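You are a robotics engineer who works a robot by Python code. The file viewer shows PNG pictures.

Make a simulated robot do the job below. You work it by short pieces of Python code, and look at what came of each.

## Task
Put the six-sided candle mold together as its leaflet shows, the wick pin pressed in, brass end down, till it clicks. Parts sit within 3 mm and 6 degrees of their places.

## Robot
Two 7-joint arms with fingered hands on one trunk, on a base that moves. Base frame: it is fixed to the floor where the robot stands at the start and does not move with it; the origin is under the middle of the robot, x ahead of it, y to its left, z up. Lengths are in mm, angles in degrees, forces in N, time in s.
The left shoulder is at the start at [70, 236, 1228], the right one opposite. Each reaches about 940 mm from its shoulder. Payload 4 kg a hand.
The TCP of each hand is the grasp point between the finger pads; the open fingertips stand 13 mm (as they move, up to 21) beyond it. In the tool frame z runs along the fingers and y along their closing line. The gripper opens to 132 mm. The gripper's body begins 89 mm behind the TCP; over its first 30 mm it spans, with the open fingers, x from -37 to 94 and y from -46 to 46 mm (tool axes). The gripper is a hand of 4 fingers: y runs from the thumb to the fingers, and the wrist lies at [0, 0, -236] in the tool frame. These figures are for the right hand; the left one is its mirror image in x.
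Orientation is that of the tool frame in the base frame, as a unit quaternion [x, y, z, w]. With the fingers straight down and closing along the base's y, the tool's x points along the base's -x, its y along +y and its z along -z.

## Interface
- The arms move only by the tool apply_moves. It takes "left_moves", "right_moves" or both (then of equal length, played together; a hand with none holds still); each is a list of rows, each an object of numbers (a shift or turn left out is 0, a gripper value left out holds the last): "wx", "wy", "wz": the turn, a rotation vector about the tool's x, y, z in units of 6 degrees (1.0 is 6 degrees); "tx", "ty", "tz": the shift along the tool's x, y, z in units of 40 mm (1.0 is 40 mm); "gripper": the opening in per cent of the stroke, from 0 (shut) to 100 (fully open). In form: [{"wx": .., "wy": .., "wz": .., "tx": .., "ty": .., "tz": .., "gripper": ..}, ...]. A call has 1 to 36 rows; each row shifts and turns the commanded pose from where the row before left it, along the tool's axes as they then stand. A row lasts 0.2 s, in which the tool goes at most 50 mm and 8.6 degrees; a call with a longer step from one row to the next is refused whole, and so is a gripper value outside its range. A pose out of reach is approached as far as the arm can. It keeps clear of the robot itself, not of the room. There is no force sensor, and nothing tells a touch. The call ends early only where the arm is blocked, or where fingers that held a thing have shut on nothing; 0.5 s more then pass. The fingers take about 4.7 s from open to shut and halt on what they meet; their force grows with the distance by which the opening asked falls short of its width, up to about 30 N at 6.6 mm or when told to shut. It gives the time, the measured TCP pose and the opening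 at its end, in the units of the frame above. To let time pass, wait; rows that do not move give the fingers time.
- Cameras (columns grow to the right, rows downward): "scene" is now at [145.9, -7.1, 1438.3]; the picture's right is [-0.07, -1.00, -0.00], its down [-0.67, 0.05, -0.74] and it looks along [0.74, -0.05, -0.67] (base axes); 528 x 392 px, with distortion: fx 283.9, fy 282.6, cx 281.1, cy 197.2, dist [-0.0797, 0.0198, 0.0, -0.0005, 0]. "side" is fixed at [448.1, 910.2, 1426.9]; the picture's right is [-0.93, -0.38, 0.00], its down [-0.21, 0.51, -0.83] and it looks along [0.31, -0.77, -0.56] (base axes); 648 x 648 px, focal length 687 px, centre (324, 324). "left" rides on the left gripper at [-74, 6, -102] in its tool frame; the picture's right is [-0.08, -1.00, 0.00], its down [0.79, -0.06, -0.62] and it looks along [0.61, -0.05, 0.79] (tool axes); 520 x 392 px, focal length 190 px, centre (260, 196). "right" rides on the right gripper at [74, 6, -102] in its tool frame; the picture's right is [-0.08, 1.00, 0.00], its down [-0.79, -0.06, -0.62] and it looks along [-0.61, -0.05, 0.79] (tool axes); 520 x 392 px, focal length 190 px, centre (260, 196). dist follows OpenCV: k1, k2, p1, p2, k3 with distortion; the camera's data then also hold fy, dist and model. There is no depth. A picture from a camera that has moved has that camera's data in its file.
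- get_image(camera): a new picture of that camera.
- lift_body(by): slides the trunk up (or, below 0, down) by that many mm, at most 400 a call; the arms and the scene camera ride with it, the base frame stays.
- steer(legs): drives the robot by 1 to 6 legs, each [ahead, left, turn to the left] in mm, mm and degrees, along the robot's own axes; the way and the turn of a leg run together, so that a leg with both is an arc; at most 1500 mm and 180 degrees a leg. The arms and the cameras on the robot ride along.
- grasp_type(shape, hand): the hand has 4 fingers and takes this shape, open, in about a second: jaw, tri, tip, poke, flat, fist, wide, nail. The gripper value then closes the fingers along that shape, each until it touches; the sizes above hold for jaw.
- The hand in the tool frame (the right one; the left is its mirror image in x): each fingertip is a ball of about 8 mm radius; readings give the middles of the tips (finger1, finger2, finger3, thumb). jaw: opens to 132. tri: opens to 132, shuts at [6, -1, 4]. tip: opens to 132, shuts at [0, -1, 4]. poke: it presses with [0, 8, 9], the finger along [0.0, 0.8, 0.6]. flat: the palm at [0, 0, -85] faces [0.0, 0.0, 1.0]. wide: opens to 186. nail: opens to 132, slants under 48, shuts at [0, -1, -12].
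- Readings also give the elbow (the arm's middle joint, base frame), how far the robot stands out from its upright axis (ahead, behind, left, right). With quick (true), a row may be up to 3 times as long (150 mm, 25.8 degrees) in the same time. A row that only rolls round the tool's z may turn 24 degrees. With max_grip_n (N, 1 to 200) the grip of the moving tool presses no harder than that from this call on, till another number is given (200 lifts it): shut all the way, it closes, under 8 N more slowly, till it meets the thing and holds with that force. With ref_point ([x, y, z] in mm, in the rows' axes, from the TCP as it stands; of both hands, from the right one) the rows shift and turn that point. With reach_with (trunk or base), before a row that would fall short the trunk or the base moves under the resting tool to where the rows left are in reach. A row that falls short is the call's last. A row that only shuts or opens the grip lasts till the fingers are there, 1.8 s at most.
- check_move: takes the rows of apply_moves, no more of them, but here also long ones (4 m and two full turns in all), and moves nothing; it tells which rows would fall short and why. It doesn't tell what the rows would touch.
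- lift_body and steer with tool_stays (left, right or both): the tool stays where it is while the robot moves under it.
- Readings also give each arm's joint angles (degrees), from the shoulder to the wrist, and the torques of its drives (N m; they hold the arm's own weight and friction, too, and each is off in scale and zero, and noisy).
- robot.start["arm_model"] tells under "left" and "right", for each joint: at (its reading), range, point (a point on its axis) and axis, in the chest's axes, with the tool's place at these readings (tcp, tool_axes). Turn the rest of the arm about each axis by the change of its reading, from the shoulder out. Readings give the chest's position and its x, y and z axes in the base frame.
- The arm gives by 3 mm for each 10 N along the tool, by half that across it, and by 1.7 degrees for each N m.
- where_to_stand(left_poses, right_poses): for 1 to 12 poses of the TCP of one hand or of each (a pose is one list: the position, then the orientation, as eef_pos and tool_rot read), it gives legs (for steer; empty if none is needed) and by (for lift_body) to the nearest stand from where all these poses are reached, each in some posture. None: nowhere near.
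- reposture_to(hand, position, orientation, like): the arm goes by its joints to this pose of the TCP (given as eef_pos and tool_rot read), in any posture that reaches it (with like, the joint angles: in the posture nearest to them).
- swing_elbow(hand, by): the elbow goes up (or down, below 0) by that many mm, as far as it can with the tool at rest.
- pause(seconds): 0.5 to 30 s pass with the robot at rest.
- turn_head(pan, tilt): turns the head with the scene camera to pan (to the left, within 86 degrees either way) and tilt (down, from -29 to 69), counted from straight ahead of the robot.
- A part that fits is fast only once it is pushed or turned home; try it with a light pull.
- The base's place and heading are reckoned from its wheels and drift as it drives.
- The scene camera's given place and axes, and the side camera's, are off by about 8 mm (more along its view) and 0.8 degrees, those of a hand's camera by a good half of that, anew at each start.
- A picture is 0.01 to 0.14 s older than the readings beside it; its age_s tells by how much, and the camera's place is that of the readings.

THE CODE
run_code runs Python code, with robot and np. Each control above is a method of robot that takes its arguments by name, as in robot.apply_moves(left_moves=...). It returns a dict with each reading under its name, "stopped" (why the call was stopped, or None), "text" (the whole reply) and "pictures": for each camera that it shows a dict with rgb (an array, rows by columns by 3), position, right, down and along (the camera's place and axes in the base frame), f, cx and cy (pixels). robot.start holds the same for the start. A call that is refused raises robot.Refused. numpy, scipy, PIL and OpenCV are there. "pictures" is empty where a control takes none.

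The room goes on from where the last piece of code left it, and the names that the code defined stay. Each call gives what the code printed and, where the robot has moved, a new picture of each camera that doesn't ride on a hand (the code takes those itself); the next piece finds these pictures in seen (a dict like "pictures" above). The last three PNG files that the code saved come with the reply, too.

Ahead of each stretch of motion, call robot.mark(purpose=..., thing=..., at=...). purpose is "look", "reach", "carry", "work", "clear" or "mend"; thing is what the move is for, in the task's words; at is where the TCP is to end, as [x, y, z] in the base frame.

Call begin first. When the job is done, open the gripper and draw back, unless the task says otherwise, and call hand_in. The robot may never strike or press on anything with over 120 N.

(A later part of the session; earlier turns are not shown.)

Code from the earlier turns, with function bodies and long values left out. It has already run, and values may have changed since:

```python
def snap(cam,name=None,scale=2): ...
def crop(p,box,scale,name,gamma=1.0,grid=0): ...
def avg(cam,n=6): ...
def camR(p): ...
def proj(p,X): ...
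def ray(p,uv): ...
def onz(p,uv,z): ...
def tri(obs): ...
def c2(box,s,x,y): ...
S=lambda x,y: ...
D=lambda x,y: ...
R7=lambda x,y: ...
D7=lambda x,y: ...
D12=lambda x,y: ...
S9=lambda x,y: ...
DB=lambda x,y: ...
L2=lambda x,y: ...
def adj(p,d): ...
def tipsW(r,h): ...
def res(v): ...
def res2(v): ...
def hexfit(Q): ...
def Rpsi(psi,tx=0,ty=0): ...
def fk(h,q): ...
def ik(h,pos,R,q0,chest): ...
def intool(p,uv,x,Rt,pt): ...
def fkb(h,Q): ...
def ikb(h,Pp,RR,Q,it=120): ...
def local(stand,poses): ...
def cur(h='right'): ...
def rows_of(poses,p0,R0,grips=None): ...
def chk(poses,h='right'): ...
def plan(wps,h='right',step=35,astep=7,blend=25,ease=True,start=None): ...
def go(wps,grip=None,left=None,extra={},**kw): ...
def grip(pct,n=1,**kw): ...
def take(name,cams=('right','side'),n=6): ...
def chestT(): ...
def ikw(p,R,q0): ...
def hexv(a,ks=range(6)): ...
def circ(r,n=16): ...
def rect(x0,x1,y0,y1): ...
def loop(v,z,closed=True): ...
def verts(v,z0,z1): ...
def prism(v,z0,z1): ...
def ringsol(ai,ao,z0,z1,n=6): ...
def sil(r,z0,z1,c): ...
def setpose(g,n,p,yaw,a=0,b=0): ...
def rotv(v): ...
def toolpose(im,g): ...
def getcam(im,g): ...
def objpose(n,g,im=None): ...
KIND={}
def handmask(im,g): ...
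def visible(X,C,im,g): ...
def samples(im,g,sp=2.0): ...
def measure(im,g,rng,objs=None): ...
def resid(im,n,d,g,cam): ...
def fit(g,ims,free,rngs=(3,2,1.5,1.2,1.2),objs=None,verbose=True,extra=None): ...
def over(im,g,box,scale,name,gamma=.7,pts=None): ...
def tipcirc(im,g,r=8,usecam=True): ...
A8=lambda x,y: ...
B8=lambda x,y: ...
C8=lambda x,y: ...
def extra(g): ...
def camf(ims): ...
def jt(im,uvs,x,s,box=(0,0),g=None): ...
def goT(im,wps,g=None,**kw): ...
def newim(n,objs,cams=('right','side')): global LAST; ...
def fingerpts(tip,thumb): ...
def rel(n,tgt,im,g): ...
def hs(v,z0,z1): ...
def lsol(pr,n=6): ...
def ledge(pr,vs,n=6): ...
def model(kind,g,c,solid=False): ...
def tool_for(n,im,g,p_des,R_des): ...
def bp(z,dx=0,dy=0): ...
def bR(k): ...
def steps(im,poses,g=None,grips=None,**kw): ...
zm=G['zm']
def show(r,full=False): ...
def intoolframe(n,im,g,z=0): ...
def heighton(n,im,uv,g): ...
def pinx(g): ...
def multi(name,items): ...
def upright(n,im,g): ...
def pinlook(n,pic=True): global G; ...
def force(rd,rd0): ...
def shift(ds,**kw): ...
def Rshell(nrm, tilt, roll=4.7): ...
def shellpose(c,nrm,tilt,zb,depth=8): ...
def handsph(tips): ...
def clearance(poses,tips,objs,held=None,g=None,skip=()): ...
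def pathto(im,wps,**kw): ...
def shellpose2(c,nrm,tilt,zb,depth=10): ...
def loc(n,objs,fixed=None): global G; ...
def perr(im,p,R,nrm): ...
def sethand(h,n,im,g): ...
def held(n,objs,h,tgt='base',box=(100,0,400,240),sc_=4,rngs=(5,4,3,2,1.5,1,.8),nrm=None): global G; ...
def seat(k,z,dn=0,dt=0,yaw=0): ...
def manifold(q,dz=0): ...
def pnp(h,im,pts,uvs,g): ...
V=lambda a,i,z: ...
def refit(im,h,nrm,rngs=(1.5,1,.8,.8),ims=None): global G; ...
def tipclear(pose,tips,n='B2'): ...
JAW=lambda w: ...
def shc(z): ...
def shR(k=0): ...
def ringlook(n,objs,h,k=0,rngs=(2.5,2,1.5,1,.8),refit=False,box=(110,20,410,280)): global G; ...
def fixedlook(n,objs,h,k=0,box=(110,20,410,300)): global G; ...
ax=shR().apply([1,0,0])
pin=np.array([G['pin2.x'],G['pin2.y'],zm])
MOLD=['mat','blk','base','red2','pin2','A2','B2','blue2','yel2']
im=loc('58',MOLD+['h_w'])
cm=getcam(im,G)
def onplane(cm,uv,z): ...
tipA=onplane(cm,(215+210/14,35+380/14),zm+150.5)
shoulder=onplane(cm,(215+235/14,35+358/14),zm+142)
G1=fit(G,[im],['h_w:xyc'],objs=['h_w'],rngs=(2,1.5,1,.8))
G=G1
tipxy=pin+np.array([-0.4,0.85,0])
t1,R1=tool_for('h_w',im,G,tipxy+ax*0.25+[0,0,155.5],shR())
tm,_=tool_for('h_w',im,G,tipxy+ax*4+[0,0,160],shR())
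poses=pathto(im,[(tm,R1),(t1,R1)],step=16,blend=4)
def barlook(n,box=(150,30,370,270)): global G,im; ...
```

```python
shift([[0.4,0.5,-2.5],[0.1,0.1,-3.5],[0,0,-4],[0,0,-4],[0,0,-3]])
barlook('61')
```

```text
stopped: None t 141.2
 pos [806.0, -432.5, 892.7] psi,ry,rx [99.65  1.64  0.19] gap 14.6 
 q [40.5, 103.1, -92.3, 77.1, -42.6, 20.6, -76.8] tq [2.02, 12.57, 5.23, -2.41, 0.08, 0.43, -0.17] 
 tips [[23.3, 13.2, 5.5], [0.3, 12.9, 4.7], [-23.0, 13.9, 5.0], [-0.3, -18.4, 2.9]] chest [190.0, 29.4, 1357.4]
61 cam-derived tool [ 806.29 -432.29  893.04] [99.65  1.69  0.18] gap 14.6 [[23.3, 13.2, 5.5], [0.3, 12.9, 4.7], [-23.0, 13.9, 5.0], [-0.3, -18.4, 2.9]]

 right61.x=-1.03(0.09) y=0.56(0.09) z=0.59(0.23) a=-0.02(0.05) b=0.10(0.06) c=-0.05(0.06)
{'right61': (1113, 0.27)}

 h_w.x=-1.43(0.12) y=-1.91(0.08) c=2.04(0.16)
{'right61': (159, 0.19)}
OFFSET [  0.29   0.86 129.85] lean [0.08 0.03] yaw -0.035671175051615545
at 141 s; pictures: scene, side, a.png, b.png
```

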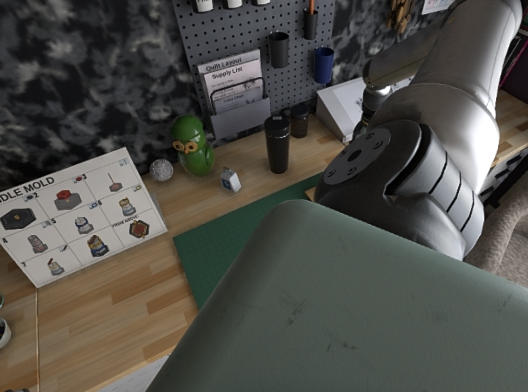

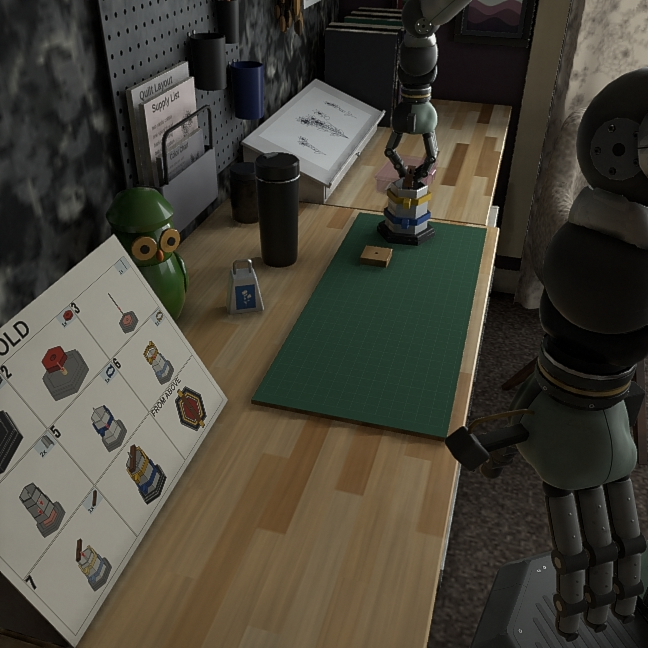

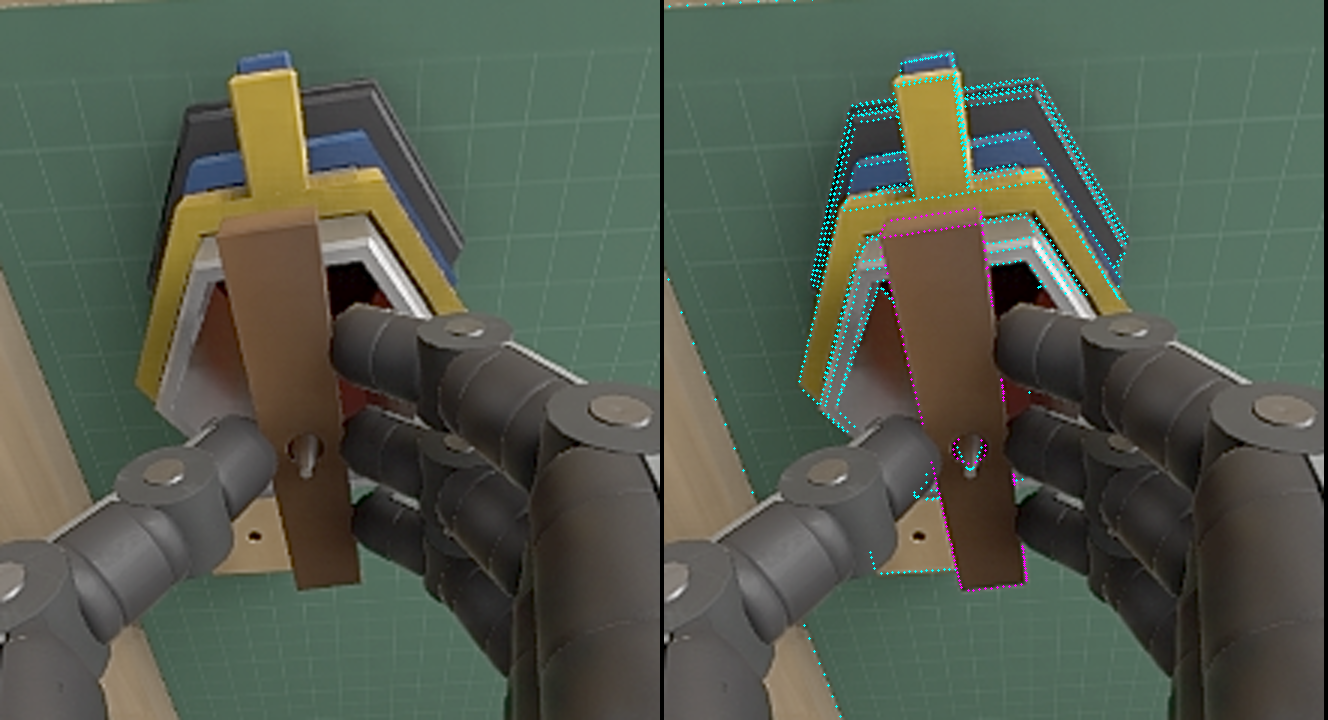

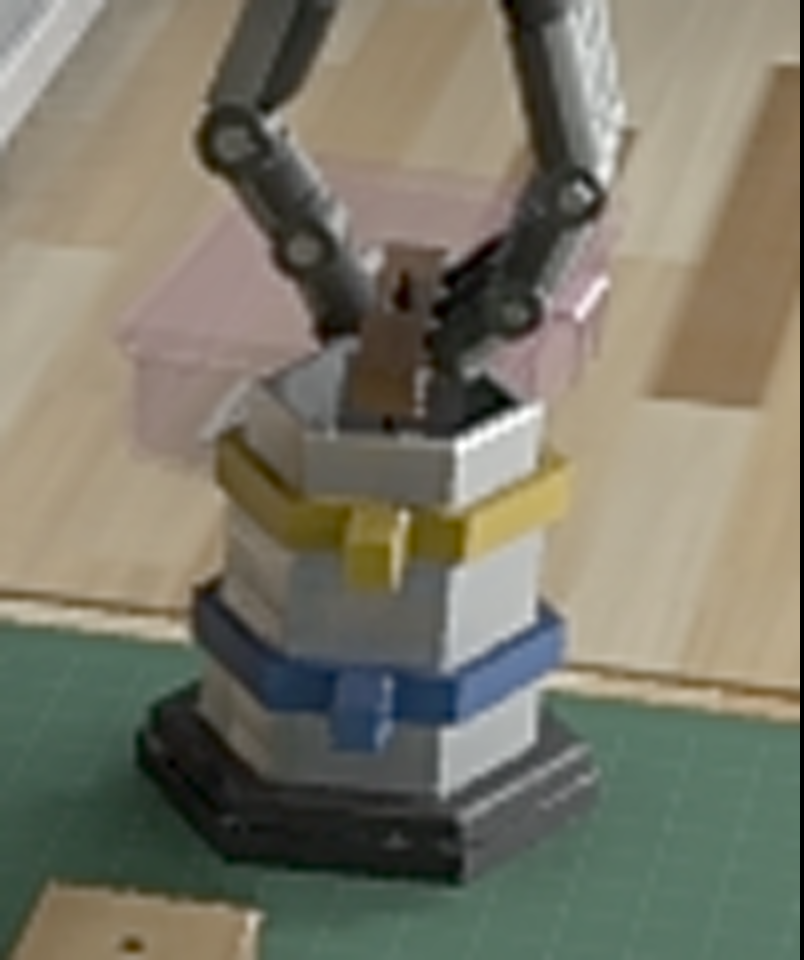

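```python
shift([[-0.2,-0.6,-3.5],[0,-0.3,-4.5],[0,-0.1,-3.3],[0,0,-1.8]])
barlook('62')
```

```text
stopped: None t 142.3
 pos [805.9, -433.1, 880.2] psi,ry,rx [99.65  1.66  0.35] gap 14.4 
 q [40.0, 101.5, -93.8, 75.7, -40.4, 21.0, -76.2] tq [1.65, 13.16, 4.6, -2.73, -0.1, 0.0, -0.15] 
 tips [[23.3, 13.2, 5.5], [0.3, 12.9, 4.7], [-23.0, 13.9, 5.0], [-0.3, -18.4, 2.9]] chest [189.8, 29.6, 1357.4]
62 cam-derived tool [ 806.29 -432.94  880.36] [99.67  1.69  0.29] gap 14.4 [[23.3, 13.2, 5.5], [0.3, 12.9, 4.7], [-23.0, 13.9, 5.0], [-0.3, -18.4, 2.9]]

 right62.x=-1.19(0.08) y=0.68(0.08) z=0.39(0.20) a=-0.04(0.05) b=0.09(0.05) c=-0.05(0.05)
{'right62': (1157, 0.31)}

 h_w.x=-1.18(0.12) y=-1.97(0.09) c=2.07(0.16)
{'right62': (157, 0.18)}
OFFSET [  0.14   0.34 116.98] lean [ 0.07 -0.05] yaw -0.0140819367805503
at 142 s; pictures: scene, side, a.png, b.png
```

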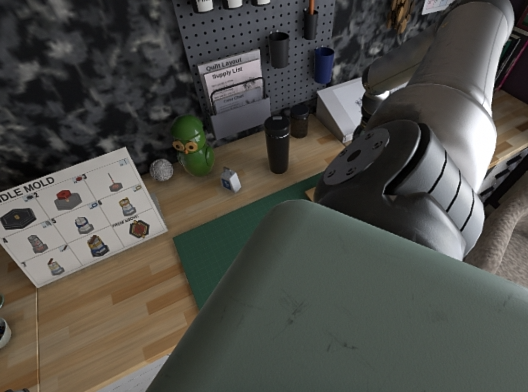

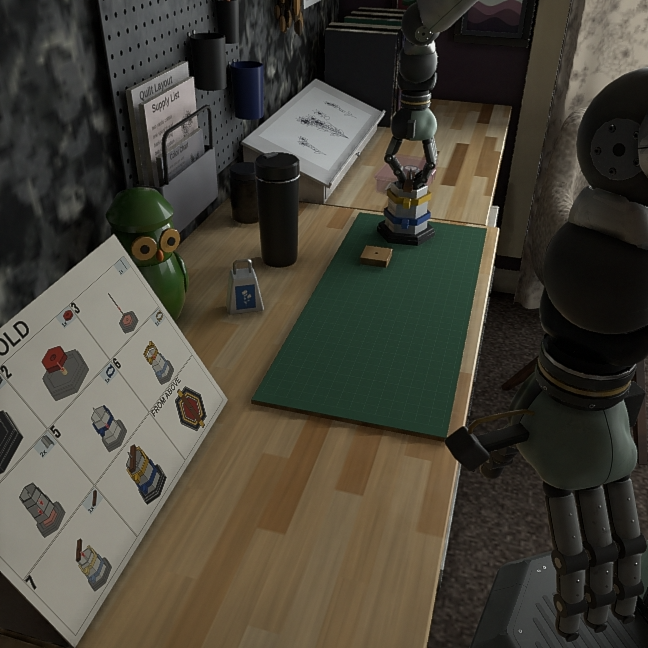

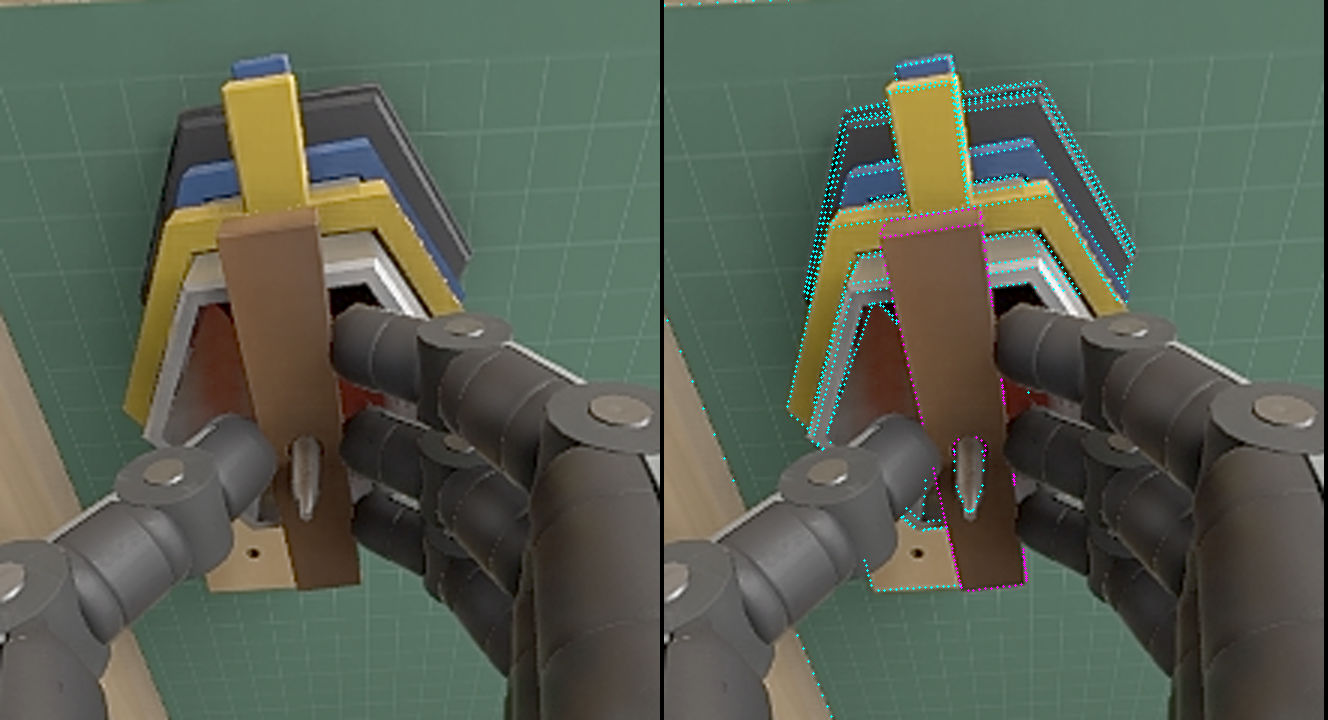

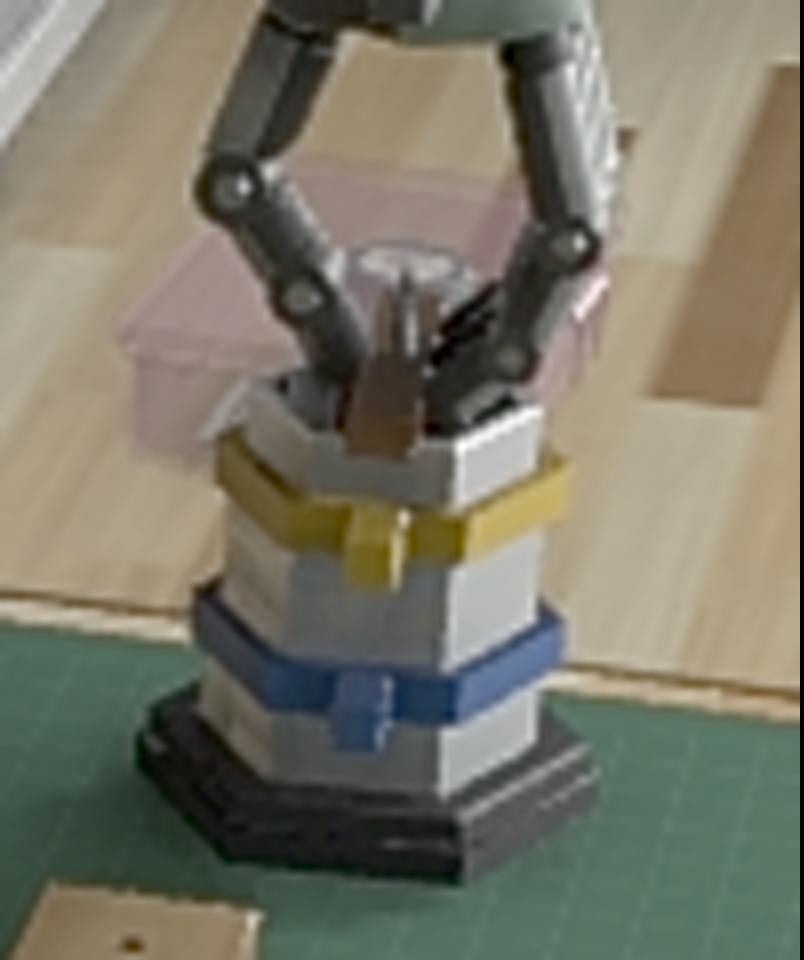

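```python
robot.mark(purpose='clear',thing='wooden bar',at=[660.0,-330.0,990.0])
p,Q=objpose('h_w',G,im)
grip(21,2)
KIND['bar2']=KIND['bar']; setpose(G,'bar2',(p[0],p[1],116.6),np.degrees(Q.as_rotvec()[2]))
FIN=MOLD+['bar2']
im=loc('63',FIN,fixed=[o for o in MOLD if o!='pin2'])
G=fit(G,[im],['bar2:xyzc'],objs=['bar2'],rngs=(3,2,1.5,1,.8))
multi('a',[(im,None,(150,30,370,270),3),(im,G,(150,30,370,270),3)]); multi('b',[('side63',None,(360,135,460,255),8)])
```

```text
stopped: None t 143.6
 pos [805.8, -433.5, 879.8] psi,ry,rx [99.65  1.64  0.19] gap 27.7 
 q [40.0, 101.5, -93.9, 75.7, -40.4, 20.9, -76.2] tq [1.86, 13.81, 4.79, -2.45, -0.07, 0.1, -0.12] 
 tips [[23.2, 22.4, 4.5], [-0.3, 22.4, 5.4], [-23.1, 21.2, 5.2], [0.4, -23.6, 3.7]] chest [190.0, 29.6, 1357.4]
63 cam-derived tool [ 806.19 -433.33  879.98] [99.67  1.69  0.18] gap 27.7 [[23.2, 22.4, 4.5], [-0.3, 22.4, 5.4], [-23.1, 21.2, 5.2], [0.4, -23.6, 3.7]]

 right63.x=-1.22(0.08) y=0.83(0.08) z=0.34(0.19) a=-0.01(0.05) b=0.09(0.05) c=-0.05(0.05)
{'right63': (1184, 0.3)}

 bar2.x=806.43(0.07) y=-433.67(0.22) z=118.14(0.65) c=101.52(0.16)
{'right63': (238, 0.24)}
at 144 s; pictures: scene, side, a.png, b.png
```

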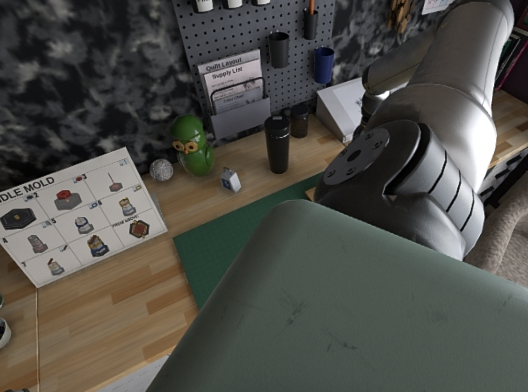

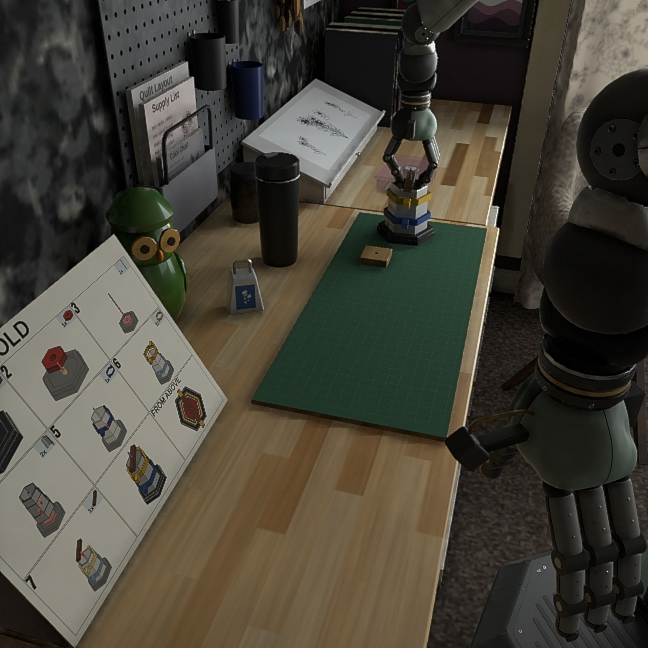

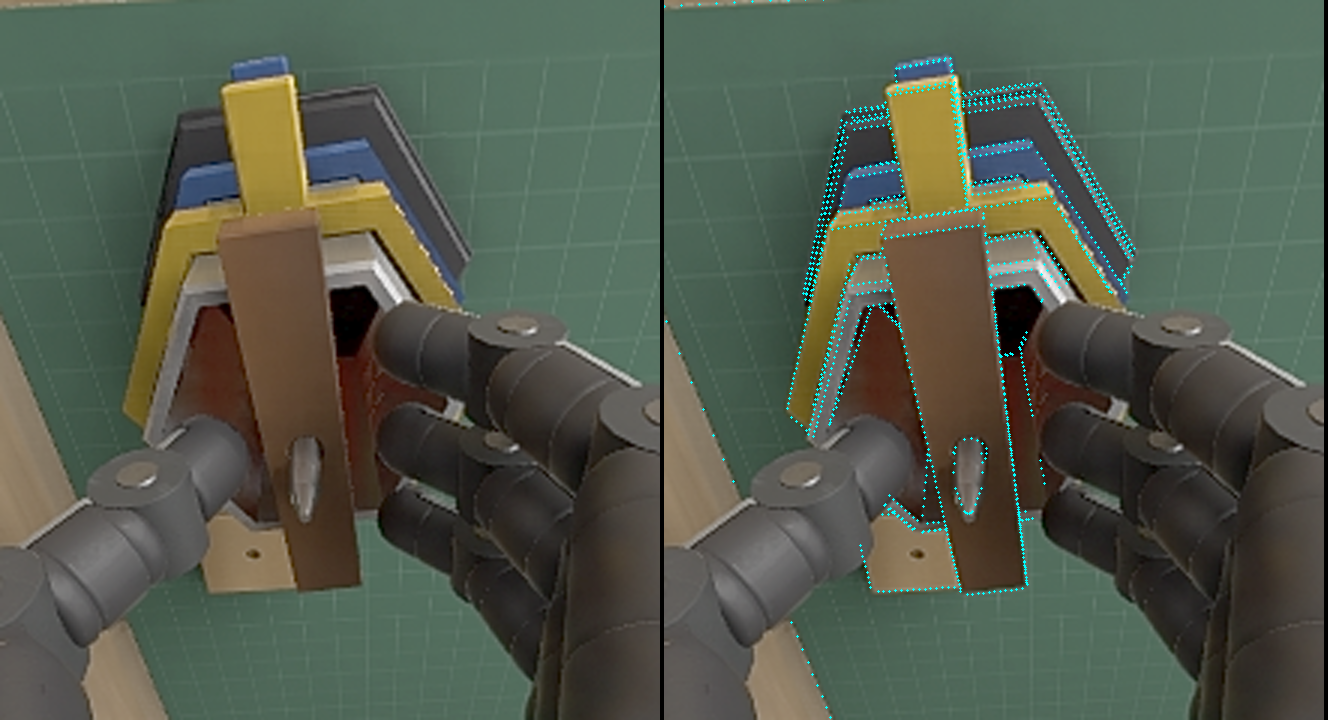

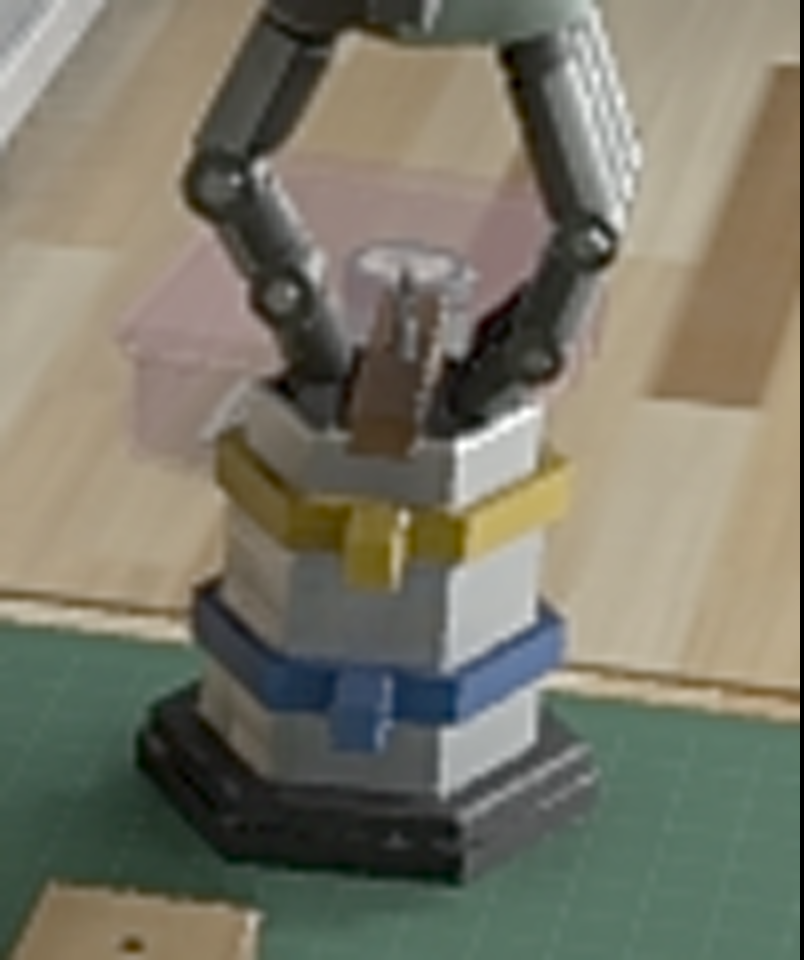

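```python
t0,R0=toolpose(im,G)
end=np.array([655.,-440.,965.])
robot.mark(purpose='clear',thing='wooden bar',at=[float(v) for v in end])
poses=[(t0+[0,0,6],R0)]+plan([(t0+[0,0,68],R0),(end,Rpsi(62))],start=(t0+[0,0,6],R0),step=28,blend=14)
grips=[21]+[100]*(len(poses)-1)
for p,Q in poses: print(np.round(p-tipxy,1))
c=robot.check_move(right_moves=rows_of(poses,t0,R0,grips)); print(c['text'][:60])
assert c['text'].startswith('every row')
steps(im,poses,grips=grips)
im=loc('64',FIN,fixed=['mat','base','A2','B2'])
over(im,G,(0,0,520,392),2,'a',.6)
multi('b',[('side64',None,(360,150,460,255),7),('side64',G,(360,150,460,255),7)])
```

```text
[ -1.6   1.  136.2]
[ -1.6   1.  148.9]
[ -1.6   1.  171.7]
[ -4.6   0.9 194.4]
[-25.7  -0.2 200.9]
[-50.9  -1.5 203.7]
[-76.   -2.7 206.5]
[-101.2   -4.   209.3]
[-126.4   -5.2  212.1]
[-144.    -6.1  214. ]
[-151.6   -6.5  214.9]
every row is in reach
right fingertips at the last pose, as 
stopped: None t 146.2
 pos [653.6, -439.6, 964.0] psi,ry,rx [62.01  0.   -0.  ] gap 132.1 
 q [54.6, 131.5, -103.8, 108.8, -44.2, 9.5, -43.2] tq [-5.68, 8.33, 5.74, -1.56, -0.18, 0.13, -0.07] 
 tips [[22.9, 74.2, 6.0], [0.1, 74.2, 5.6], [-23.4, 74.0, 4.3], [-0.3, -76.0, 4.4]] chest [189.3, 30.0, 1357.4]
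64 cam-derived tool [ 654.26 -440.27  964.02] [61.95  0.03 -0.05] gap 132.1 [[22.9, 74.2, 6.0], [0.1, 74.2, 5.6], [-23.4, 74.0, 4.3], [-0.3, -76.0, 4.4]]

 right64.x=-0.45(0.33) y=0.41(0.30) z=-0.08(0.35) a=0.06(0.07) b=0.00(0.08) c=-0.04(0.08)
{'right64': (584, 0.2)}
at 146 s; pictures: scene, side, a.png, b.png
```

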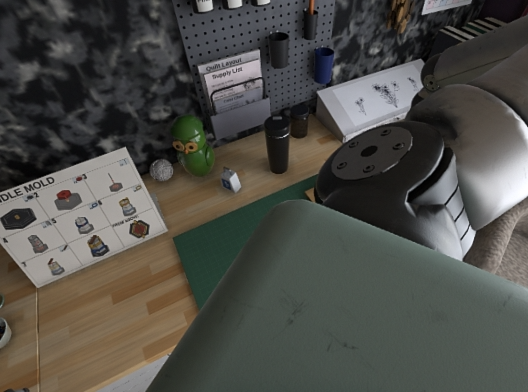

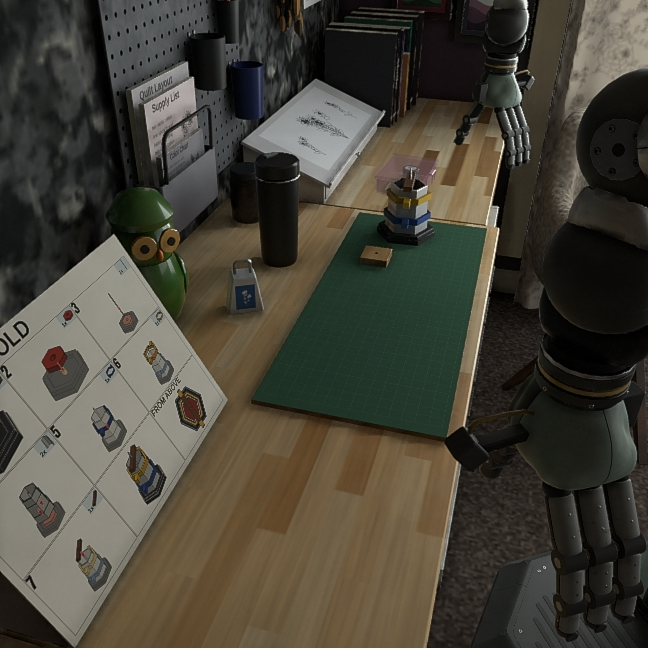

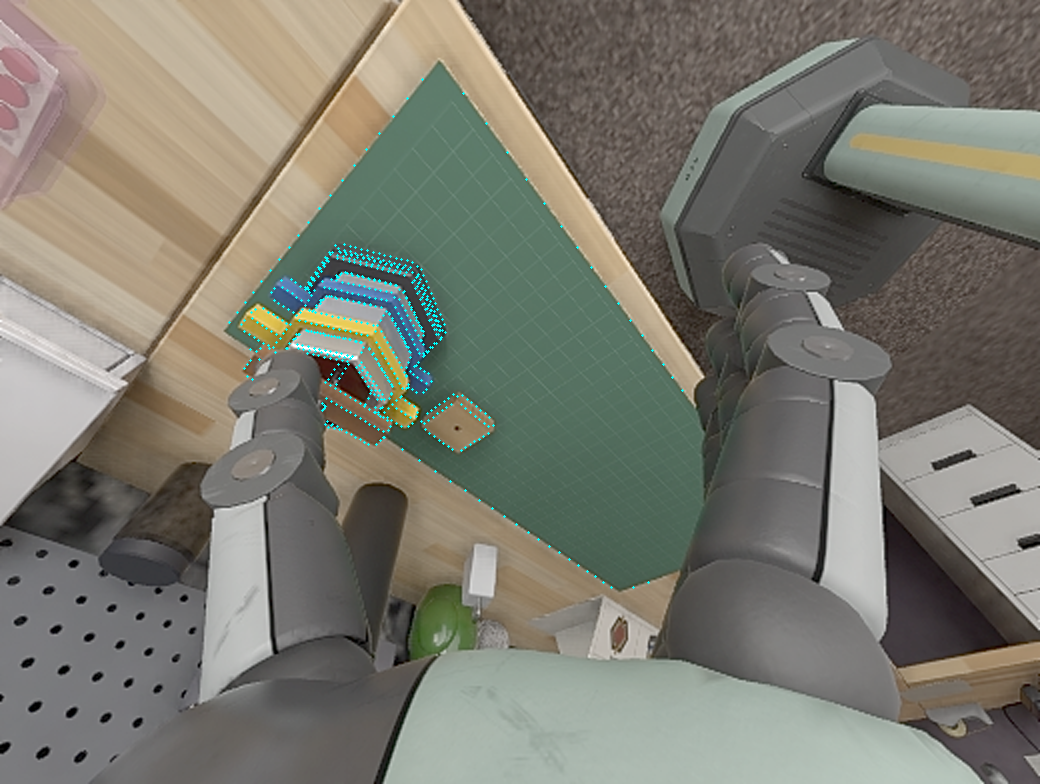

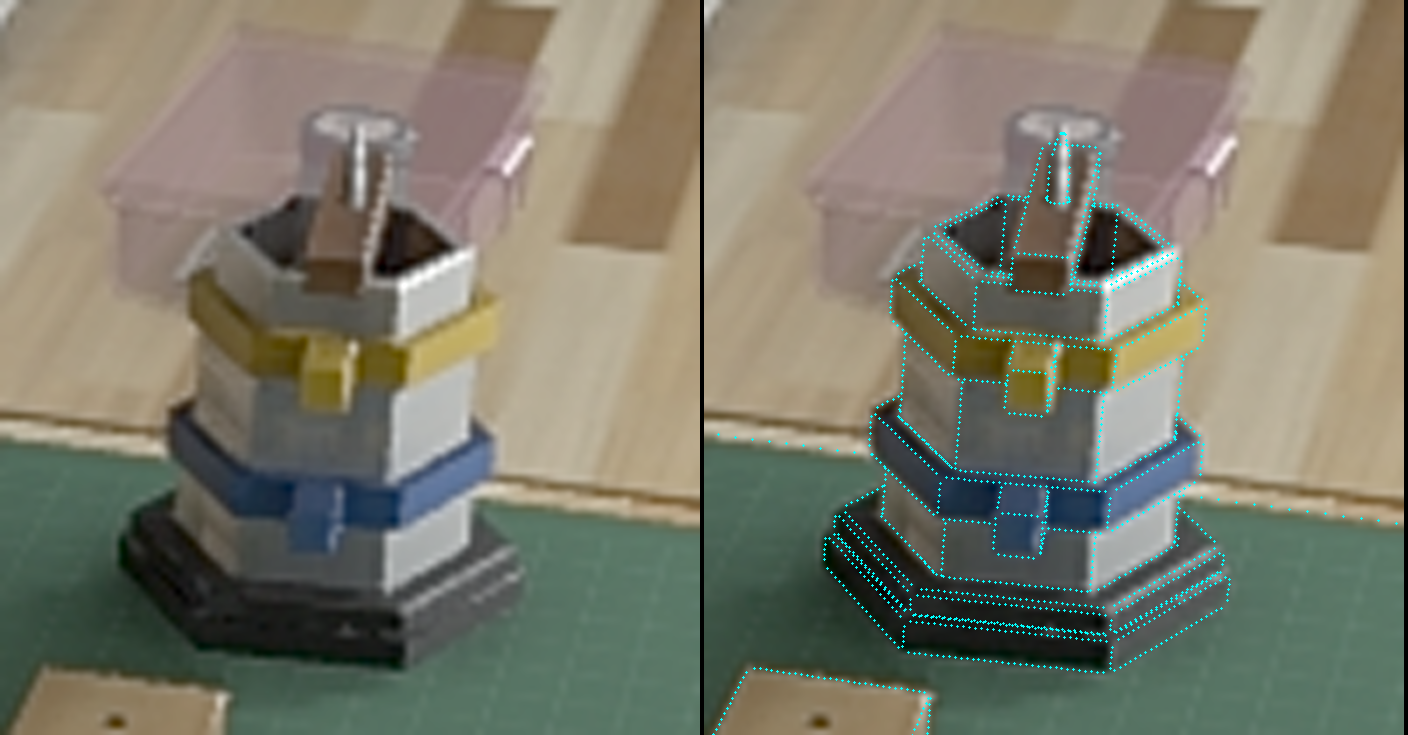

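```python
G1=fit(G,['right63','right64','side64'],['bar2:xyzabc','yel2:xyzabc','blue2:xyzabc'],objs=['bar2','yel2','blue2'],rngs=(1.5,1,.8))
for n in FIN[2:]: print(n,[round(G1[n+'.'+k],1) for k in 'xyzabc'])
multi('a',[(im,None,(110,110,260,235),5),(im,G1,(110,110,260,235),5)])
multi('b',[('side64',None,(60,320,230,600),4),('side64',None,(360,150,460,255),5)])
```

```text
bar2.x=806.33(0.12) y=-433.48(0.21) z=117.10(0.31) a=-0.54(0.41) b=1.37(0.76) c=101.57(0.15)
 yel2.x=806.59(0.13) y=-434.21(0.10) z=86.59(0.22) a=0.20(0.28) b=-0.11(0.38) c=101.79(0.14)
 blue2.x=806.84(0.17) y=-433.72(0.13) z=41.82(0.30) a=0.25(0.38) b=0.52(0.51) c=102.96(0.19)
{'right63': (714, 0.21), 'right64': (506, 0.17), 'side64': (249, 0.28)}
base [806.6, -434.1, 0.0, 0.0, 0.0, 41.5]
red2 [808.0, -434.3, 12.1, 0, 0, 102.1]
pin2 [807.0, -434.4, 14.9, 0.0, 0.0, 0.0]
A2 [806.8, -433.7, 12.2, 0, 0, 281.9]
B2 [806.8, -433.7, 12.1, 0, 0, 101.9]
blue2 [806.8, -433.7, 41.8, 0.3, 0.5, 103.0]
yel2 [806.6, -434.2, 86.6, 0.2, -0.1, 101.8]
bar2 [806.3, -433.5, 117.1, -0.5, 1.4, 101.6]
at 146 s; pictures: a.png, b.png
```

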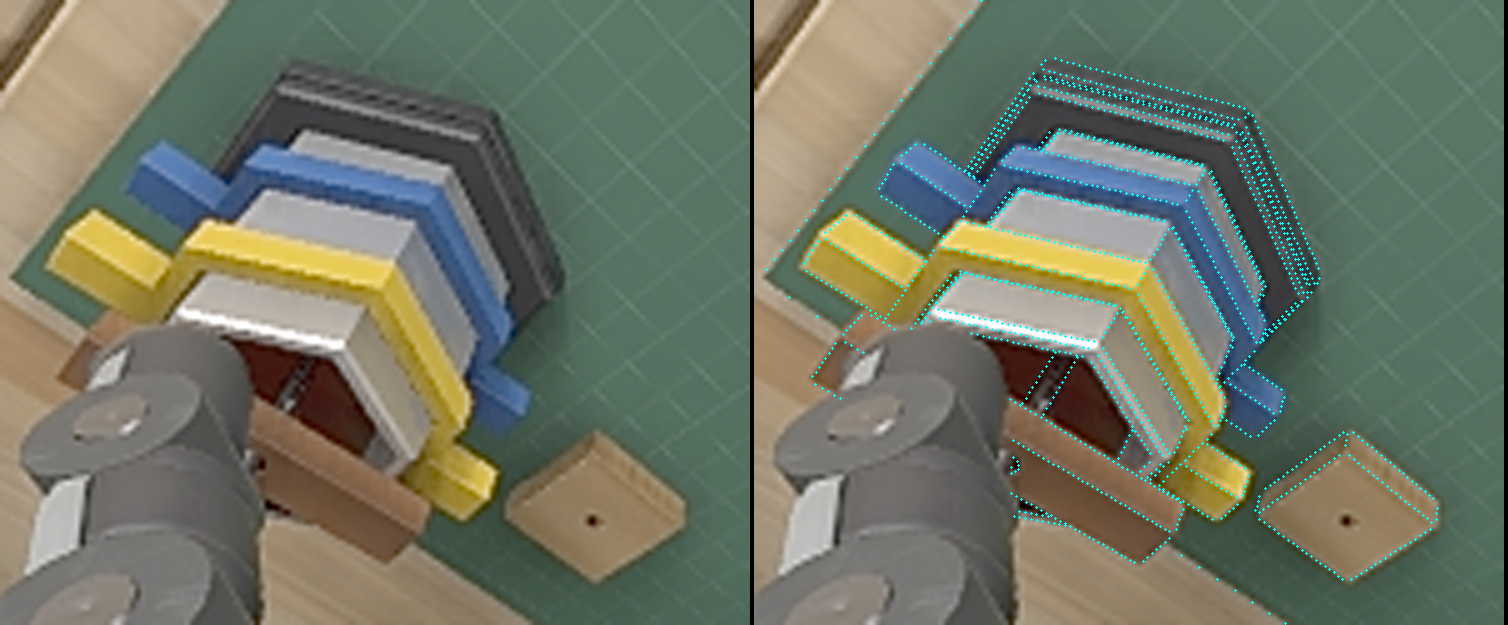

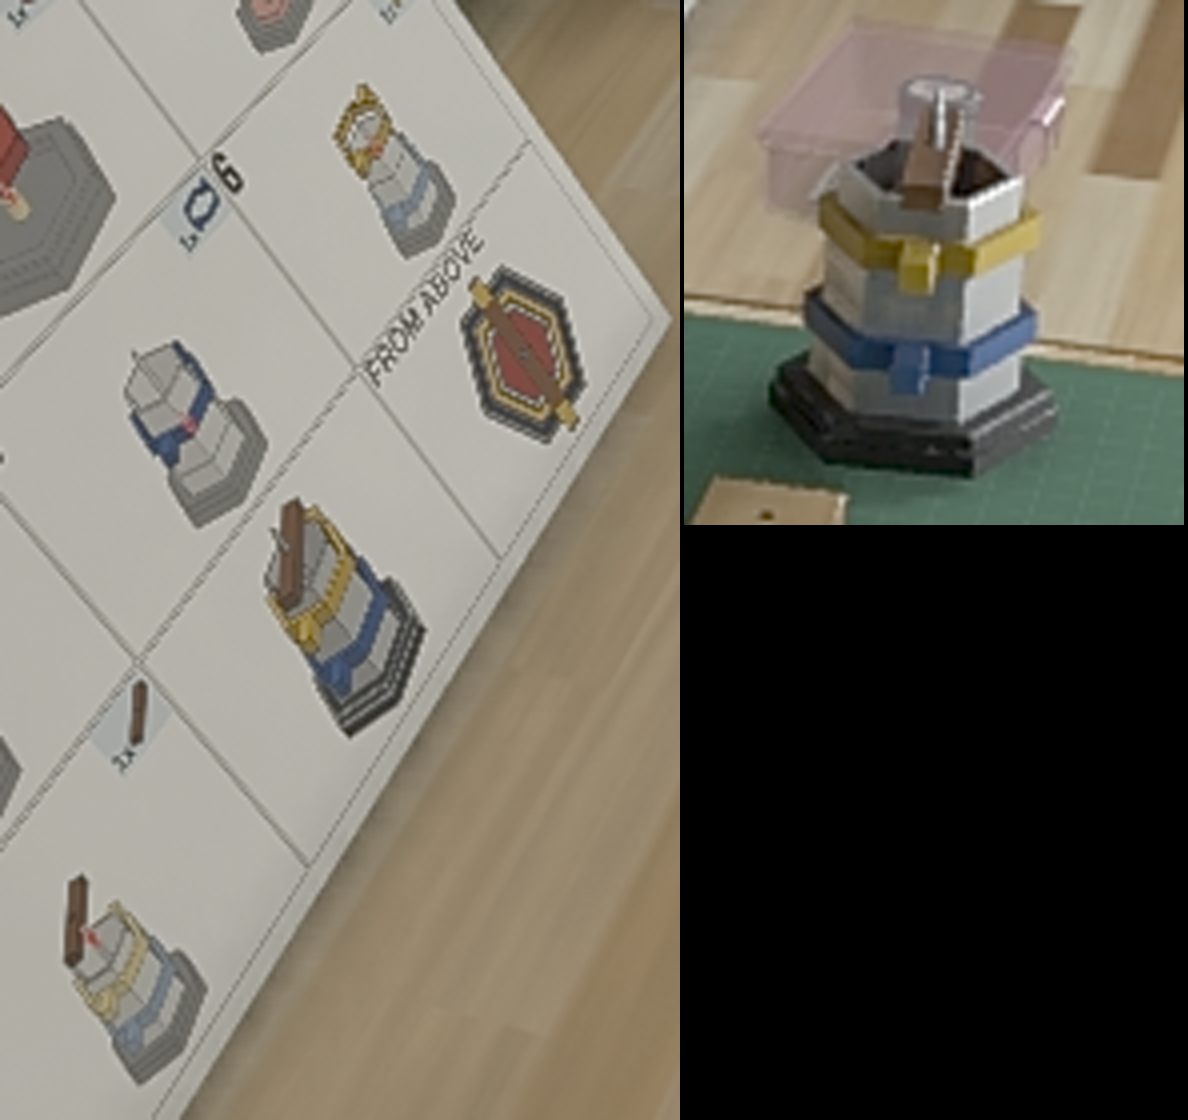

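Request:
hand_in()

```text
Handed in.
```

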